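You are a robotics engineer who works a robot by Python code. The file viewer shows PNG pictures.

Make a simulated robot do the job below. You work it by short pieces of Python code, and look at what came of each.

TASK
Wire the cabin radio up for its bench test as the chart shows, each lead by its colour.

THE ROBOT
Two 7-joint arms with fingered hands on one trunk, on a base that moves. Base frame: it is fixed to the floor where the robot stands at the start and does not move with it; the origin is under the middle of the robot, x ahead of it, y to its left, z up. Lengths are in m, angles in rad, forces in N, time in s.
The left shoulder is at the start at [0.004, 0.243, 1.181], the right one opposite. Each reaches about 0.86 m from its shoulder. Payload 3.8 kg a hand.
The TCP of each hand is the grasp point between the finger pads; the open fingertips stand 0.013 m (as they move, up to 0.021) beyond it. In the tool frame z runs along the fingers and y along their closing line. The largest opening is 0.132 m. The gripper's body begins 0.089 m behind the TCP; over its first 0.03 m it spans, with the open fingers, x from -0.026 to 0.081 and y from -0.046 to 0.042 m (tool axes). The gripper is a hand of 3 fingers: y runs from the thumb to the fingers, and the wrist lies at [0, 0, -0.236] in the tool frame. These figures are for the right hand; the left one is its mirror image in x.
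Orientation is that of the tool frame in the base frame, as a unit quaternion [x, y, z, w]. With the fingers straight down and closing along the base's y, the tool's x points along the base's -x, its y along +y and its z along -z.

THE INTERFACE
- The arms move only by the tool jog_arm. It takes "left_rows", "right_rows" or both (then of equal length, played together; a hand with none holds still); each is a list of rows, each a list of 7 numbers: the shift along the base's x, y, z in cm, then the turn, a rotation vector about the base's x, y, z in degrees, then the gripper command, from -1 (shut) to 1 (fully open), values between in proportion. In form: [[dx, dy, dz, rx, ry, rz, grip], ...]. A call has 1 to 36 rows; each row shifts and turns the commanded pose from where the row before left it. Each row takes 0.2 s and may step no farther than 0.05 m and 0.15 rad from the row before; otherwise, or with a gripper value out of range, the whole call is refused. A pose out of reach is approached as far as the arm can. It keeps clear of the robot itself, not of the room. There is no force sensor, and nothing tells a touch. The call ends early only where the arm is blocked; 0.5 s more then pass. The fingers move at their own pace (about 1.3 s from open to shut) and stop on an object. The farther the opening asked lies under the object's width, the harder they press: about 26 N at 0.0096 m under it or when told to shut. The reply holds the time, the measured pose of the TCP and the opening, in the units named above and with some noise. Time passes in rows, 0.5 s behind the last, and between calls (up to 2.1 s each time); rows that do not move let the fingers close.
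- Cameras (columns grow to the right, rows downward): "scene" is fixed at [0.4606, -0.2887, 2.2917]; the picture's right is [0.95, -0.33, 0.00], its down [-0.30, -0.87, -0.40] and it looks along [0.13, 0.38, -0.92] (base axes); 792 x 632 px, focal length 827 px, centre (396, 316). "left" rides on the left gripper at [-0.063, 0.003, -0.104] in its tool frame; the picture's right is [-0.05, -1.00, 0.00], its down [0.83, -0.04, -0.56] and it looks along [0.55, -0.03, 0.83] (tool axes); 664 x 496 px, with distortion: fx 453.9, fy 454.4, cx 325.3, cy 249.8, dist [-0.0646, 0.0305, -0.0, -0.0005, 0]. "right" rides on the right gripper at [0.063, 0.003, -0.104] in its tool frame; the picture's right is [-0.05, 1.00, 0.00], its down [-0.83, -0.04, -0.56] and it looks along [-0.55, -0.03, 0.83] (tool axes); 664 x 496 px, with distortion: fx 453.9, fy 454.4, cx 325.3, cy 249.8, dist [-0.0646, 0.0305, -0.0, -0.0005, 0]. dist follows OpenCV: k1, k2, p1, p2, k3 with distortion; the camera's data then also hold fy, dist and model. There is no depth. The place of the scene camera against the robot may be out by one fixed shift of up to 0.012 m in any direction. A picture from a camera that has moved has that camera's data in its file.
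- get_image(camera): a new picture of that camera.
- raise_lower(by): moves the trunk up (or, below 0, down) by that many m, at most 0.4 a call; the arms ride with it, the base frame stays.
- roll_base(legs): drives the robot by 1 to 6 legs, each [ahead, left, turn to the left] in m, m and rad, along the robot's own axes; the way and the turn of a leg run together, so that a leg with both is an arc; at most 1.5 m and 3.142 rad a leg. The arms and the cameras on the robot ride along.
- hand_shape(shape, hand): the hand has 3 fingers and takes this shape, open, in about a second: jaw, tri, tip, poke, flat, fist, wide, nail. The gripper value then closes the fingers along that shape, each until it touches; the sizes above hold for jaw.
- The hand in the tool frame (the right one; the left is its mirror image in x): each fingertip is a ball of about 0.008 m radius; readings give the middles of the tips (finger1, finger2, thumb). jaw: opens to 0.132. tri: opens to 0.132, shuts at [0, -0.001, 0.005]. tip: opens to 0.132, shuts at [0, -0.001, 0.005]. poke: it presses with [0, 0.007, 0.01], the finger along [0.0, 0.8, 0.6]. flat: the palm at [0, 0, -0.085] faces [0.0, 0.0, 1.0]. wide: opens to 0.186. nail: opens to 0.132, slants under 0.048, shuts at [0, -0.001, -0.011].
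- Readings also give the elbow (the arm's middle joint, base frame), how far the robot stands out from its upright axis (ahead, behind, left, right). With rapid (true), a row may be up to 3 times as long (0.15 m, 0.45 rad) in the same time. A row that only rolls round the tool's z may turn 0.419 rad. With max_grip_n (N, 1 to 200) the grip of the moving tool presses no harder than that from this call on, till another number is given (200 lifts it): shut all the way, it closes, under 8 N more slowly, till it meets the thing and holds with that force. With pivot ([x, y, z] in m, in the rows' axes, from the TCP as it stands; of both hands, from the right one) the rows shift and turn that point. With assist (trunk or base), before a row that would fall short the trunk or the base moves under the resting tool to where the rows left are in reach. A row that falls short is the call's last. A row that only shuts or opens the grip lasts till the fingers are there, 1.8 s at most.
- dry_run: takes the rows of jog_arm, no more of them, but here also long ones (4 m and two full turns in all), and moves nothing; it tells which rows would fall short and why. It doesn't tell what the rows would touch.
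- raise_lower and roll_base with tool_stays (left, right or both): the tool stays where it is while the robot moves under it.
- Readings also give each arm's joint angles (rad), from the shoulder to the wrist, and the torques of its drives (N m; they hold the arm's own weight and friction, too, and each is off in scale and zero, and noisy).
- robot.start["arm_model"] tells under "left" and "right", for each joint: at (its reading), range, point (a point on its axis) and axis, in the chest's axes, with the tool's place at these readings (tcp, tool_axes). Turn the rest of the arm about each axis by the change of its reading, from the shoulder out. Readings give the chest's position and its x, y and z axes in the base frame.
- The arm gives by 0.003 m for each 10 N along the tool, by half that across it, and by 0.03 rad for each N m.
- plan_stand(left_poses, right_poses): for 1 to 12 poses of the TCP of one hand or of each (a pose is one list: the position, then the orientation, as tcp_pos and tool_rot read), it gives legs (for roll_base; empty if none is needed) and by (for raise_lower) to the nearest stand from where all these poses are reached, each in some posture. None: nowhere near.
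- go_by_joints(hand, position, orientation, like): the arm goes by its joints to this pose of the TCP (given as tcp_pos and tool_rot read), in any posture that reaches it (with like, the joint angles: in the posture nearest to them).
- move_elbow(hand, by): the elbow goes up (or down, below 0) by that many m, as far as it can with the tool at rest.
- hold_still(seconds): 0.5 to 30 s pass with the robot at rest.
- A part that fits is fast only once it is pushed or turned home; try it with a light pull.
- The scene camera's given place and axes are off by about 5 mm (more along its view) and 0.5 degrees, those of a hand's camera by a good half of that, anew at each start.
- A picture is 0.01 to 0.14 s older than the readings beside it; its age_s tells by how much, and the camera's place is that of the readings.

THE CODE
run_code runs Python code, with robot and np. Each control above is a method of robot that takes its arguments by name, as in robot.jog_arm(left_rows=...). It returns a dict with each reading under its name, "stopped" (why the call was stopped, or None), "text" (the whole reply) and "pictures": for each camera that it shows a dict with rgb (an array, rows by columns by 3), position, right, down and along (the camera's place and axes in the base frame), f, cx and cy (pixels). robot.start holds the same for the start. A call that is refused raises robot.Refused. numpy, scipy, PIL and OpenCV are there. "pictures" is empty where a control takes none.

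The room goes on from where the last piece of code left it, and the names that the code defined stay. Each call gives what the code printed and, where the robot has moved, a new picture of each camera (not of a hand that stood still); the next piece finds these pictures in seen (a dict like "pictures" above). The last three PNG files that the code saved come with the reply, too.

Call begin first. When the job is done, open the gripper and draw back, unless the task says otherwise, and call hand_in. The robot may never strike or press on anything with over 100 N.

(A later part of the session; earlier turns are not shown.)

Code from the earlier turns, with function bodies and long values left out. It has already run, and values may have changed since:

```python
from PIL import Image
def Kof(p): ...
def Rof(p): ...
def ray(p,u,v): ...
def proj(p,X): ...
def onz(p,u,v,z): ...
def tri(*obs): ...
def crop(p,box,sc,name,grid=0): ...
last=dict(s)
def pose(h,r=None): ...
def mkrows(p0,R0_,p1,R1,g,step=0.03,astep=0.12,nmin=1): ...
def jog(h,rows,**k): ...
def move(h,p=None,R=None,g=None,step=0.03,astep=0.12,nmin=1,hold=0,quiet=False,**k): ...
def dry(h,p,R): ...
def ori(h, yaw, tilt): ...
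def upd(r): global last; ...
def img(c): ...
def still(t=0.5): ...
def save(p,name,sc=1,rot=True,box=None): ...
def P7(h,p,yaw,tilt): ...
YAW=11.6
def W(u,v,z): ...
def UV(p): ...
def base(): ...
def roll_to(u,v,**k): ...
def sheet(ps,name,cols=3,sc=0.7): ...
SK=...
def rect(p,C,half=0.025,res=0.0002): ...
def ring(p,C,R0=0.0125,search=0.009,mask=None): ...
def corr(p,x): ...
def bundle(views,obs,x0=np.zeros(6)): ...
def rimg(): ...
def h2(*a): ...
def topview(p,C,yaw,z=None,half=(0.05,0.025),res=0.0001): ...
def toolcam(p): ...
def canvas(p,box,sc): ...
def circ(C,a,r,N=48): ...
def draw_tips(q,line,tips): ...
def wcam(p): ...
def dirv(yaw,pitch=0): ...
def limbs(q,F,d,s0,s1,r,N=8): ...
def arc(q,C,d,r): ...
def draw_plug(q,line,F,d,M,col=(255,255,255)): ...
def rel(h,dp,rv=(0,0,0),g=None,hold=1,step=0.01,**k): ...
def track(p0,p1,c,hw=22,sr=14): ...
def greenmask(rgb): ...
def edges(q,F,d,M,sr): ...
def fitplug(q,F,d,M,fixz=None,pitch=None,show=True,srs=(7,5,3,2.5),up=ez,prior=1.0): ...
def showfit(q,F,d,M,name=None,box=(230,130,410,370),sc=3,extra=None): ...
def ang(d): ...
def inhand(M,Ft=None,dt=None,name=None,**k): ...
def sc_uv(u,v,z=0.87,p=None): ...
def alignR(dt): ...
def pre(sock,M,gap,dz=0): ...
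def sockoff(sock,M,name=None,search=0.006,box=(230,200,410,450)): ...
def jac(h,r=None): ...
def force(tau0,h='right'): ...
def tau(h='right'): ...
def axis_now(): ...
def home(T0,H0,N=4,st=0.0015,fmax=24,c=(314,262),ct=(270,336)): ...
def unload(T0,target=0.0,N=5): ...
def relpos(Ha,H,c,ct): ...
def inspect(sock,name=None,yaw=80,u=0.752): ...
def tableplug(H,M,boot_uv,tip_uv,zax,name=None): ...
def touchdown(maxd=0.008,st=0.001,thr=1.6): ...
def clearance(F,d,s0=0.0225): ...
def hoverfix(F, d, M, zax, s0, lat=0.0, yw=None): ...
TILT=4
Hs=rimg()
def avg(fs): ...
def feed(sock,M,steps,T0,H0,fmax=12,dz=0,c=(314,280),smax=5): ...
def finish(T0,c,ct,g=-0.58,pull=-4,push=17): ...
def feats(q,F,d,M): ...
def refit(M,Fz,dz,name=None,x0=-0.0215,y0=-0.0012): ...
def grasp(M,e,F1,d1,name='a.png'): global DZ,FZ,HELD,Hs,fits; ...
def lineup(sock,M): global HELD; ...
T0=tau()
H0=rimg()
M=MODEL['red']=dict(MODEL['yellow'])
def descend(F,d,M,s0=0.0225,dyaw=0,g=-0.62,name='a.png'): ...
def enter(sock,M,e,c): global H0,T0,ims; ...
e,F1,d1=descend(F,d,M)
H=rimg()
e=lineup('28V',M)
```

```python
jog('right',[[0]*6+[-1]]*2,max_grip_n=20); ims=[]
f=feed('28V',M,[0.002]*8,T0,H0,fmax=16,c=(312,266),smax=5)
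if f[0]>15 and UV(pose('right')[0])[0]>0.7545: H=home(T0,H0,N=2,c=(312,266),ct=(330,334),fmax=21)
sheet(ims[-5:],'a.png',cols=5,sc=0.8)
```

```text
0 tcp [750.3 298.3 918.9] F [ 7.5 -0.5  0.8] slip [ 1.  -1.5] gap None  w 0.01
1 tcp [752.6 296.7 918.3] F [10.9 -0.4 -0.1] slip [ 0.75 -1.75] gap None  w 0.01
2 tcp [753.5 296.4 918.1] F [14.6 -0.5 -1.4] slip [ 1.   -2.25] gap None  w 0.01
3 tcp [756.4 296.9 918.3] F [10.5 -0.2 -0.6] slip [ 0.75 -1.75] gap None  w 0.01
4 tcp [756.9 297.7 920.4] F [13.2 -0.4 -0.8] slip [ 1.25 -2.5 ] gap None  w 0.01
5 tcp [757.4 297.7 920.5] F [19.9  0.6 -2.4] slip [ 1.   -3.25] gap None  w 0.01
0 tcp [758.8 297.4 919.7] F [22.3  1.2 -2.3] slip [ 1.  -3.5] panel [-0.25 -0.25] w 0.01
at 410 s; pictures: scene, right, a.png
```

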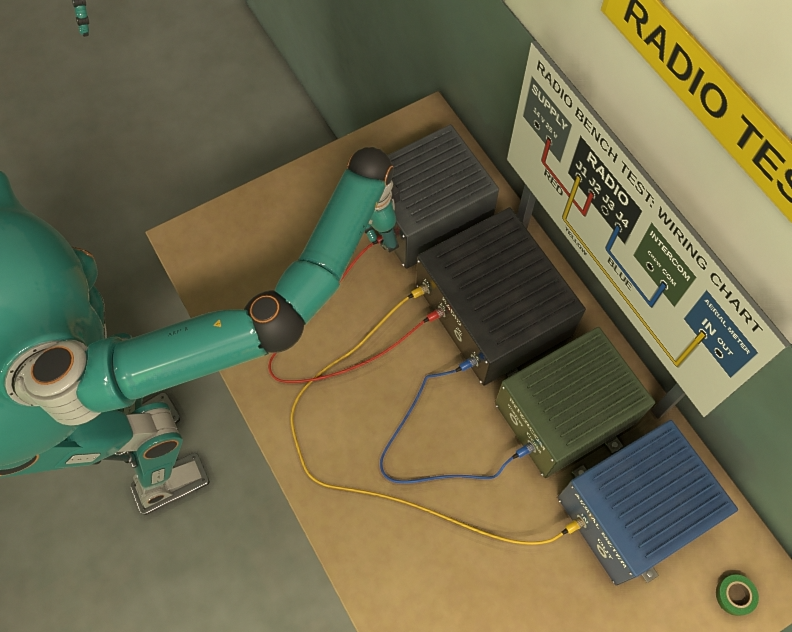

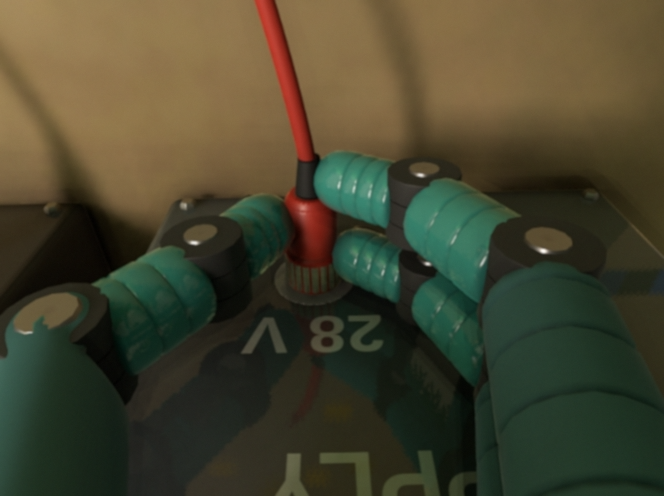

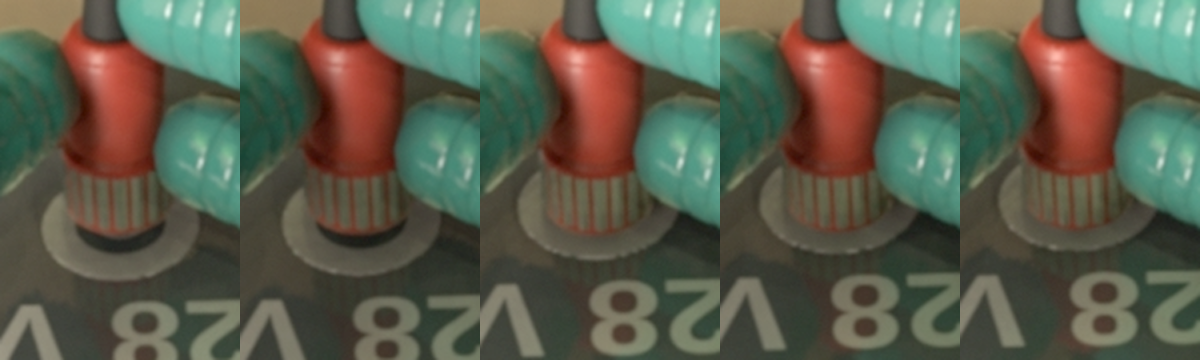

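```python
finish(T0,(313,262),(330,334))
rel('right',W(0,0,0.03))
jog('right',[[0]*6+[-0.2]])
im=inspect('28V','a.png',yaw=78,u=0.745)
```

```text
unloaded [ 1.1 -0.7 -0.7] [0.5 1.5]
pull [-2.8 -0.7 -0.4] [0.5 1.5]
push [16.7  1.  -3.4] [-0.25  0.75]
unloaded [ 3.2  0.4 -0.9] [0.25 0.5 ]
0.0287
at 425 s; pictures: scene, right, a.png
```

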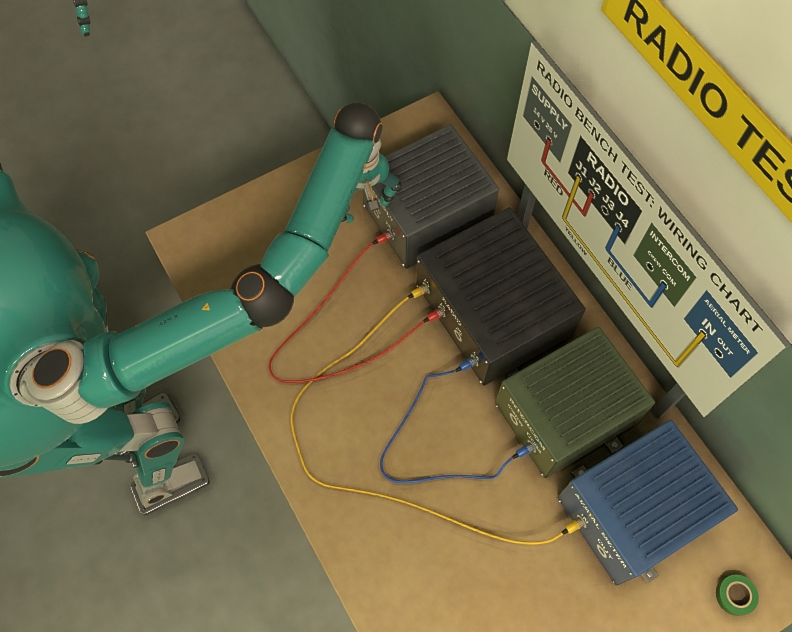

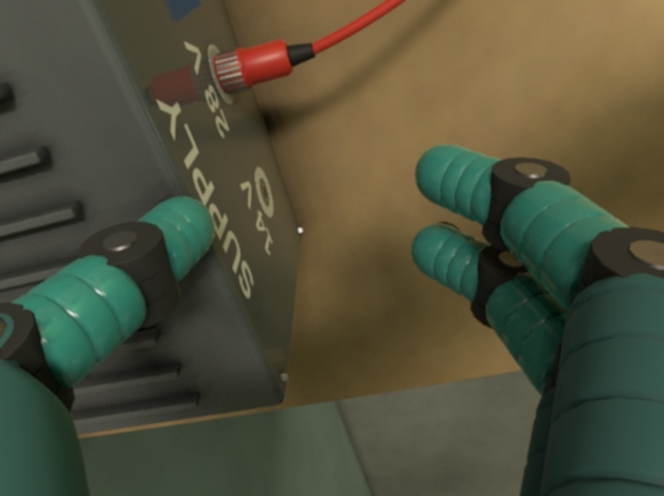

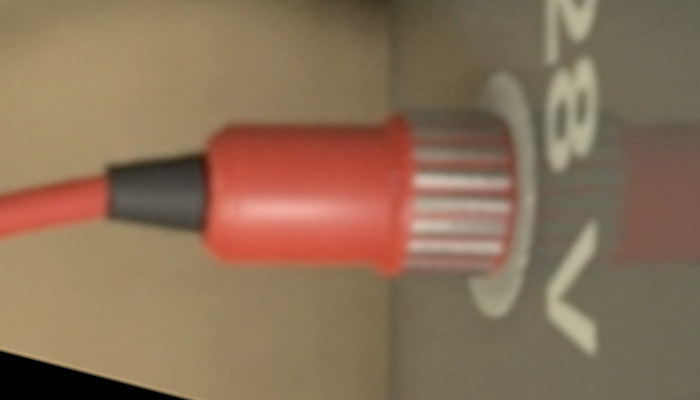

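```python
chk=[]
chk.append(inspect('J1',yaw=80,u=0.75)); chk.append(inspect('J2',yaw=80,u=0.75))
move('right',W(0.62,0.15,1.06),ori('right',YAW+60,5),quiet=True)
roll_to(0.10,0.2)
chk.append(inspect('J4',yaw=80,u=0.745)); chk.append(inspect('COM',yaw=80,u=0.75)); 
chk.append(inspect('IN',yaw=80,u=0.745))
sheet([c for c in chk if c is not None],'a.png',cols=3,sc=0.6)
move('right',W(0.6,-0.05,1.1),ori('right',YAW,20),g=1.0,quiet=True)
p=W(0.60,0.0,1.2);R=ori('right',YAW,55); dd=dry('right',p,R); print(dd[:200])
if dd.startswith('every'):
    move('right',p,R,hold=3); H=rimg(); Image.fromarray(H['rgb'][::-1,::-1]).resize((1328,992),Image.BICUBIC).save('b.png')
```

```text
base [0.0606 0.2182 0.206 ] uv [0.1032 0.2016]
right hand would fall short: row 2, 3 (row 2: joint 7 at its end (1 is at the shoulder); short by 0.011 m and 0.0 rad; no clear posture reaches the last pose from here; it does with the base 0.1 m ahead and 0.0 to the left; it does with the tool turned by [0.0, -0.262, 0.0] rad about the base axes; with assist the robot looks for a place from which the rows are in reach)
right fingertips at the last pose, as now bent (base frame): [[0.757, -0.151, 0.994], [0.756, -0.127, 0.995], [0.826, -0.137, 0.996]]
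every row is in reach
right fingertips at the last pose, as now bent (base frame): [[0.57, 0.193, 1.189], [0.584, 0.195, 1.209], [0.607, 0.048, 1.199]]
right at [0.5883 0.122  1.2012] err mm [0.5549 1.3532 1.2   ] rot err [0.09 0.18 0.62] w 0.1316 t 442.2
at 442 s; pictures: scene, right, left, a.png, b.png
```

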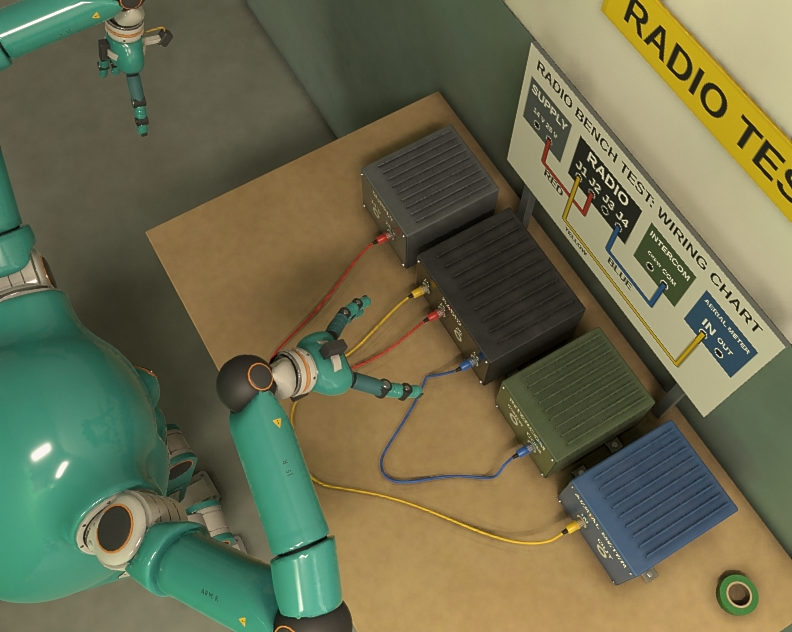

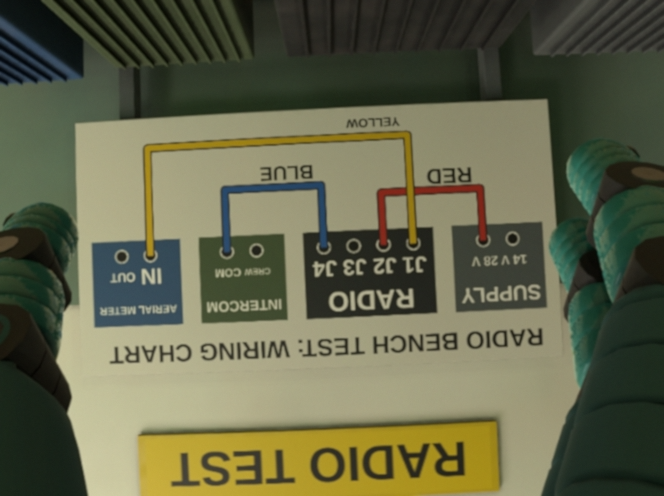

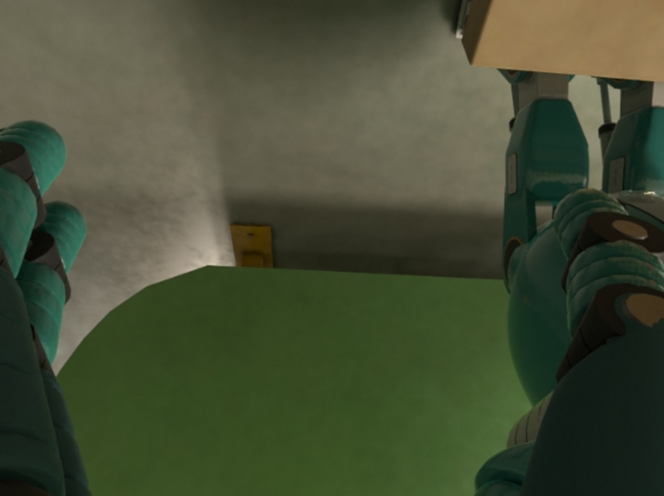

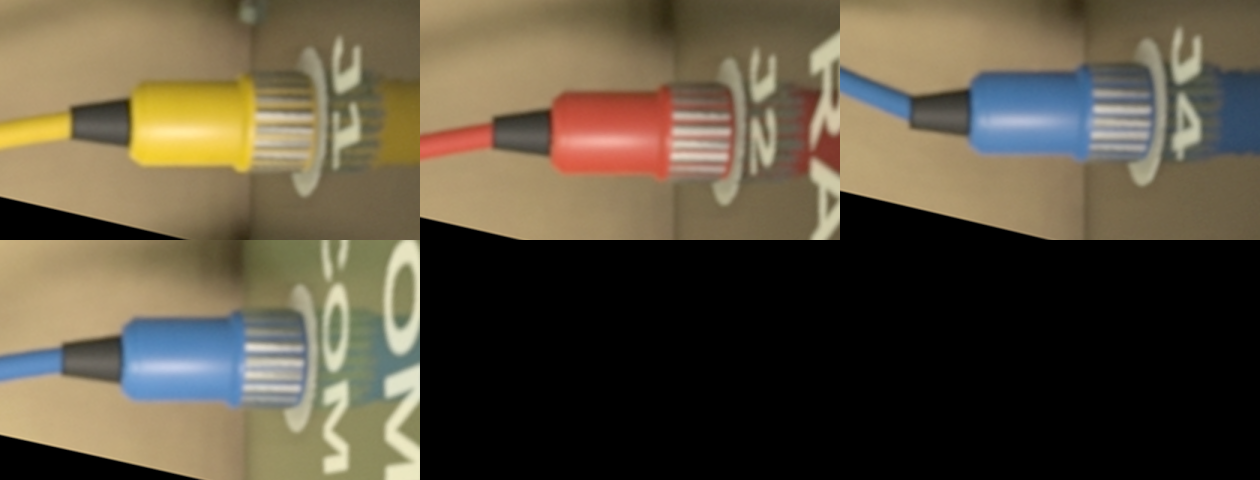

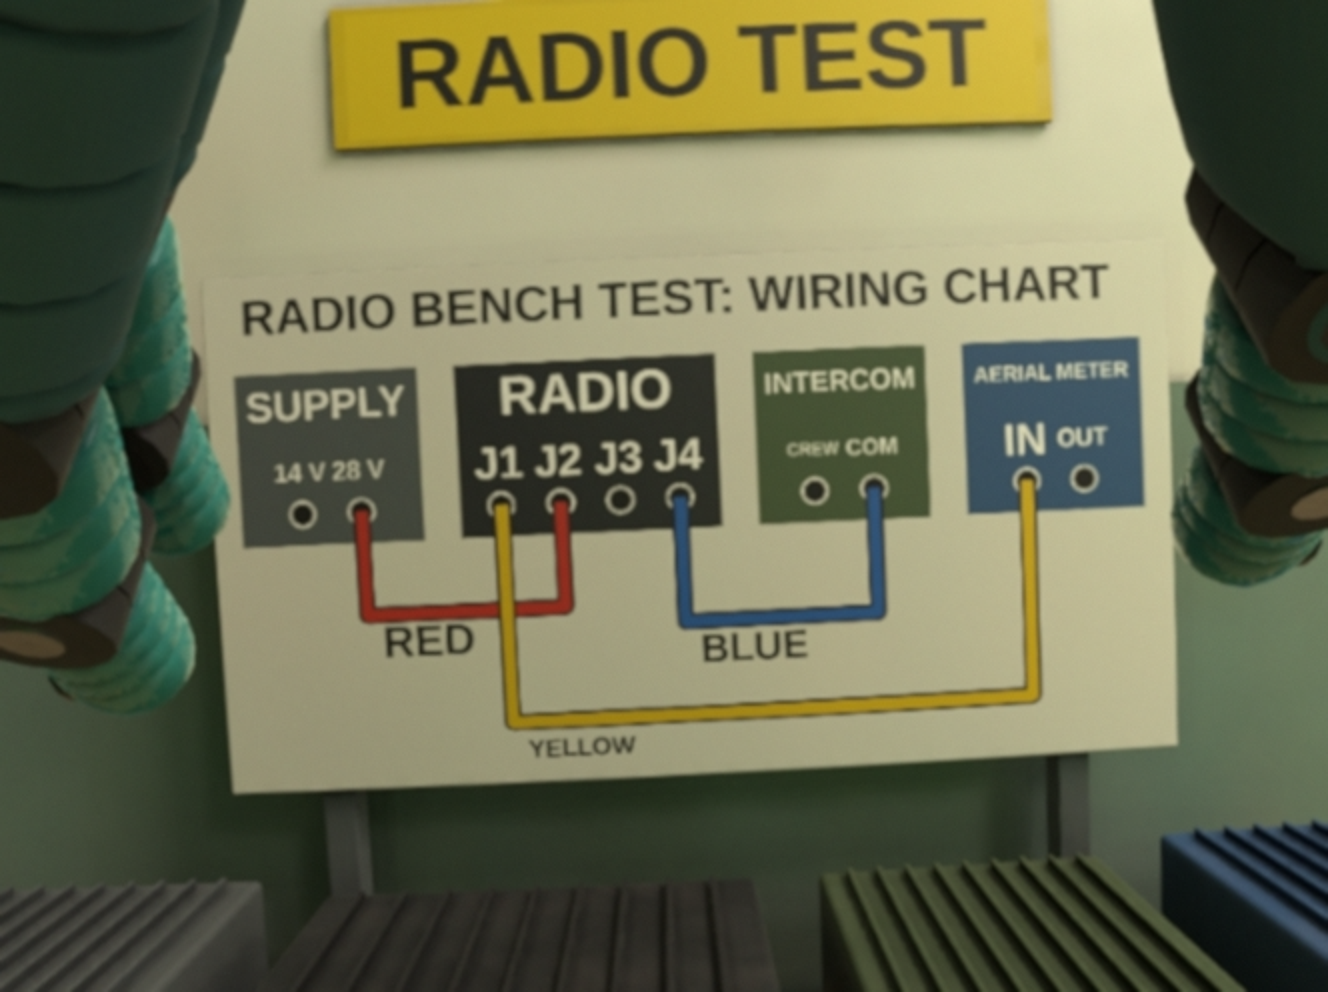

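```python
move('right',W(0.64,-0.18,1.06),ori('right',YAW+10,10),g=-0.2,quiet=True)
roll_to(0.10,0.05)
im=inspect('IN','a.png',yaw=75,u=0.745)
move('right',W(0.56,-0.28,1.12),ori('right',YAW+10,15),g=1.0,hold=2)
roll_to(-0.12,0.05)
still(3.0)
sc=img('scene'); save(sc,'b.png',2.4,box=(240,190,660,600))
print(last['left_width'],last['right_width'],UV(pose('right')[0]),UV(pose('left')[0]))
```

```text
base [0.0843 0.065  0.204 ] uv [0.0956 0.0467]
right at [ 0.6056 -0.1598  1.117 ] err mm [ 0.736   1.8774 -3.    ] rot err [ 0.11 -0.18 -0.09] w 0.1319 t 452.3
base [-0.1277  0.0269  0.201 ] uv [-0.1197  0.052 ]
0.1317 0.1319 [ 0.3442 -0.276   1.1179] [0.2417 0.5324 1.0955]
at 457 s; pictures: scene, right, left, a.png, b.png
```

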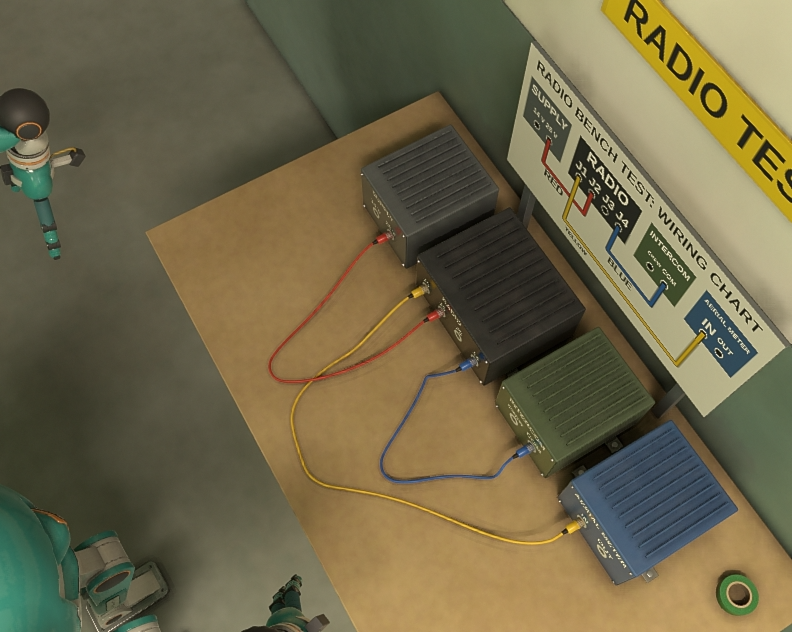

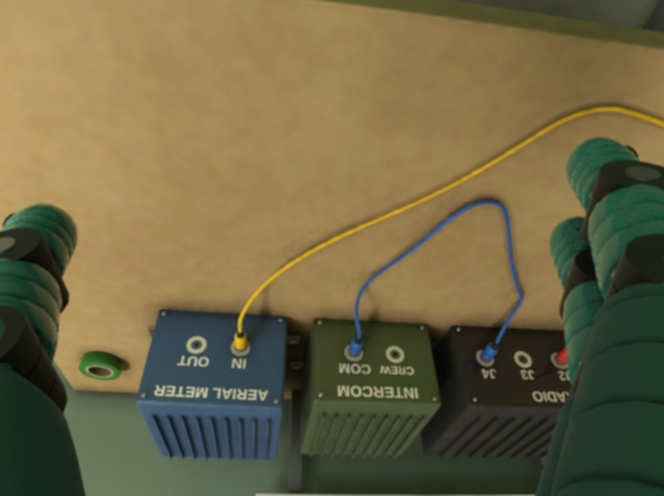

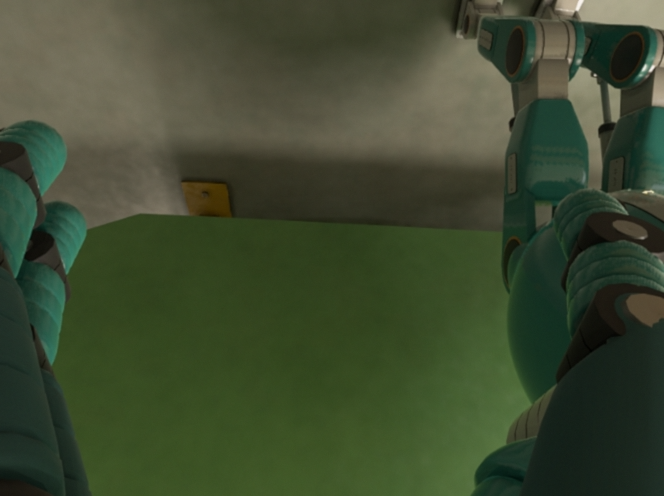

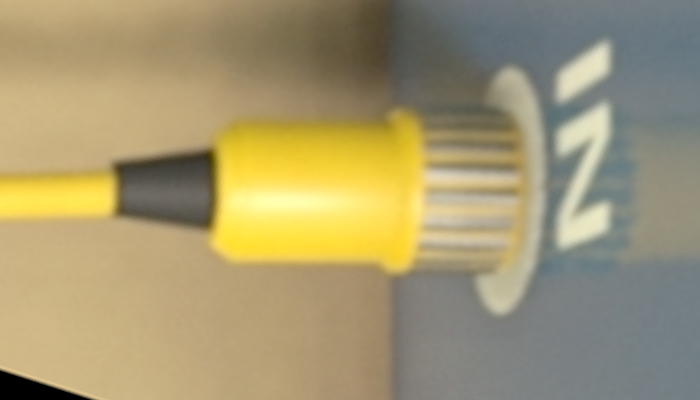

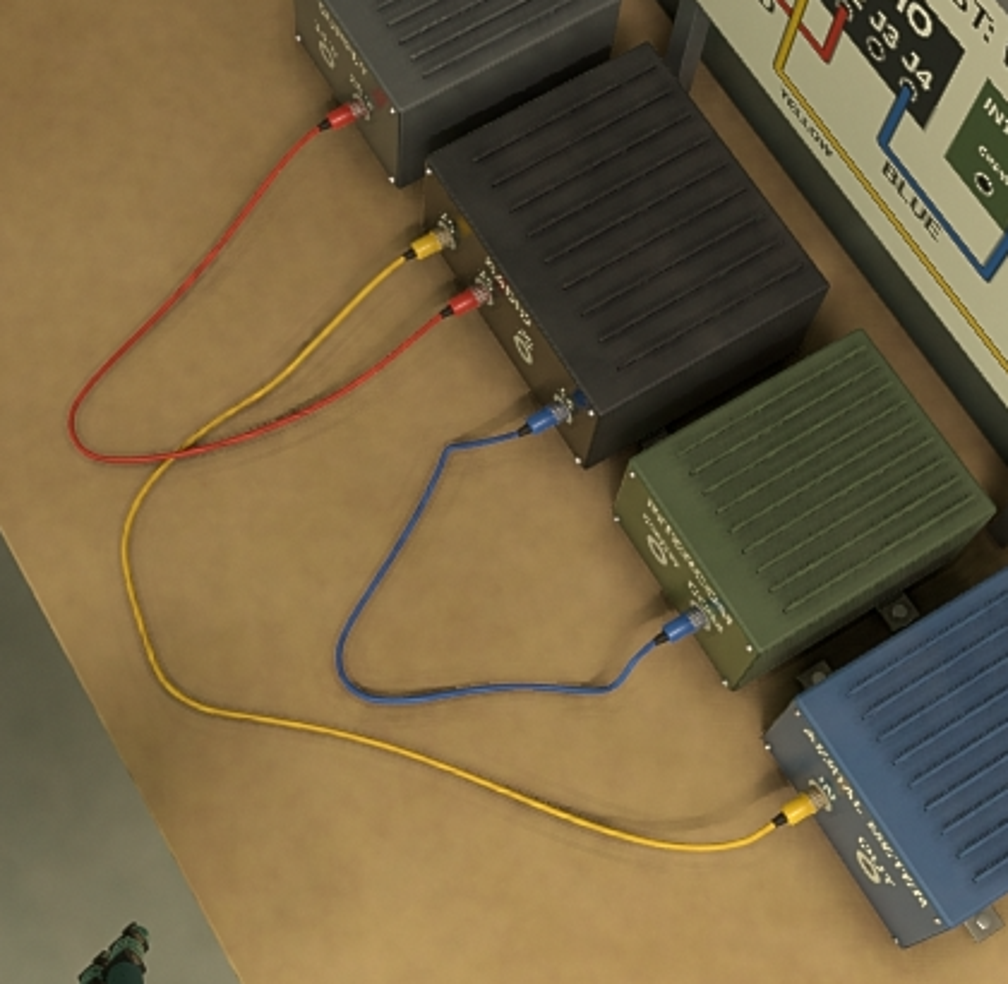

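Request:
hand_in()

```text
Handed in.
```

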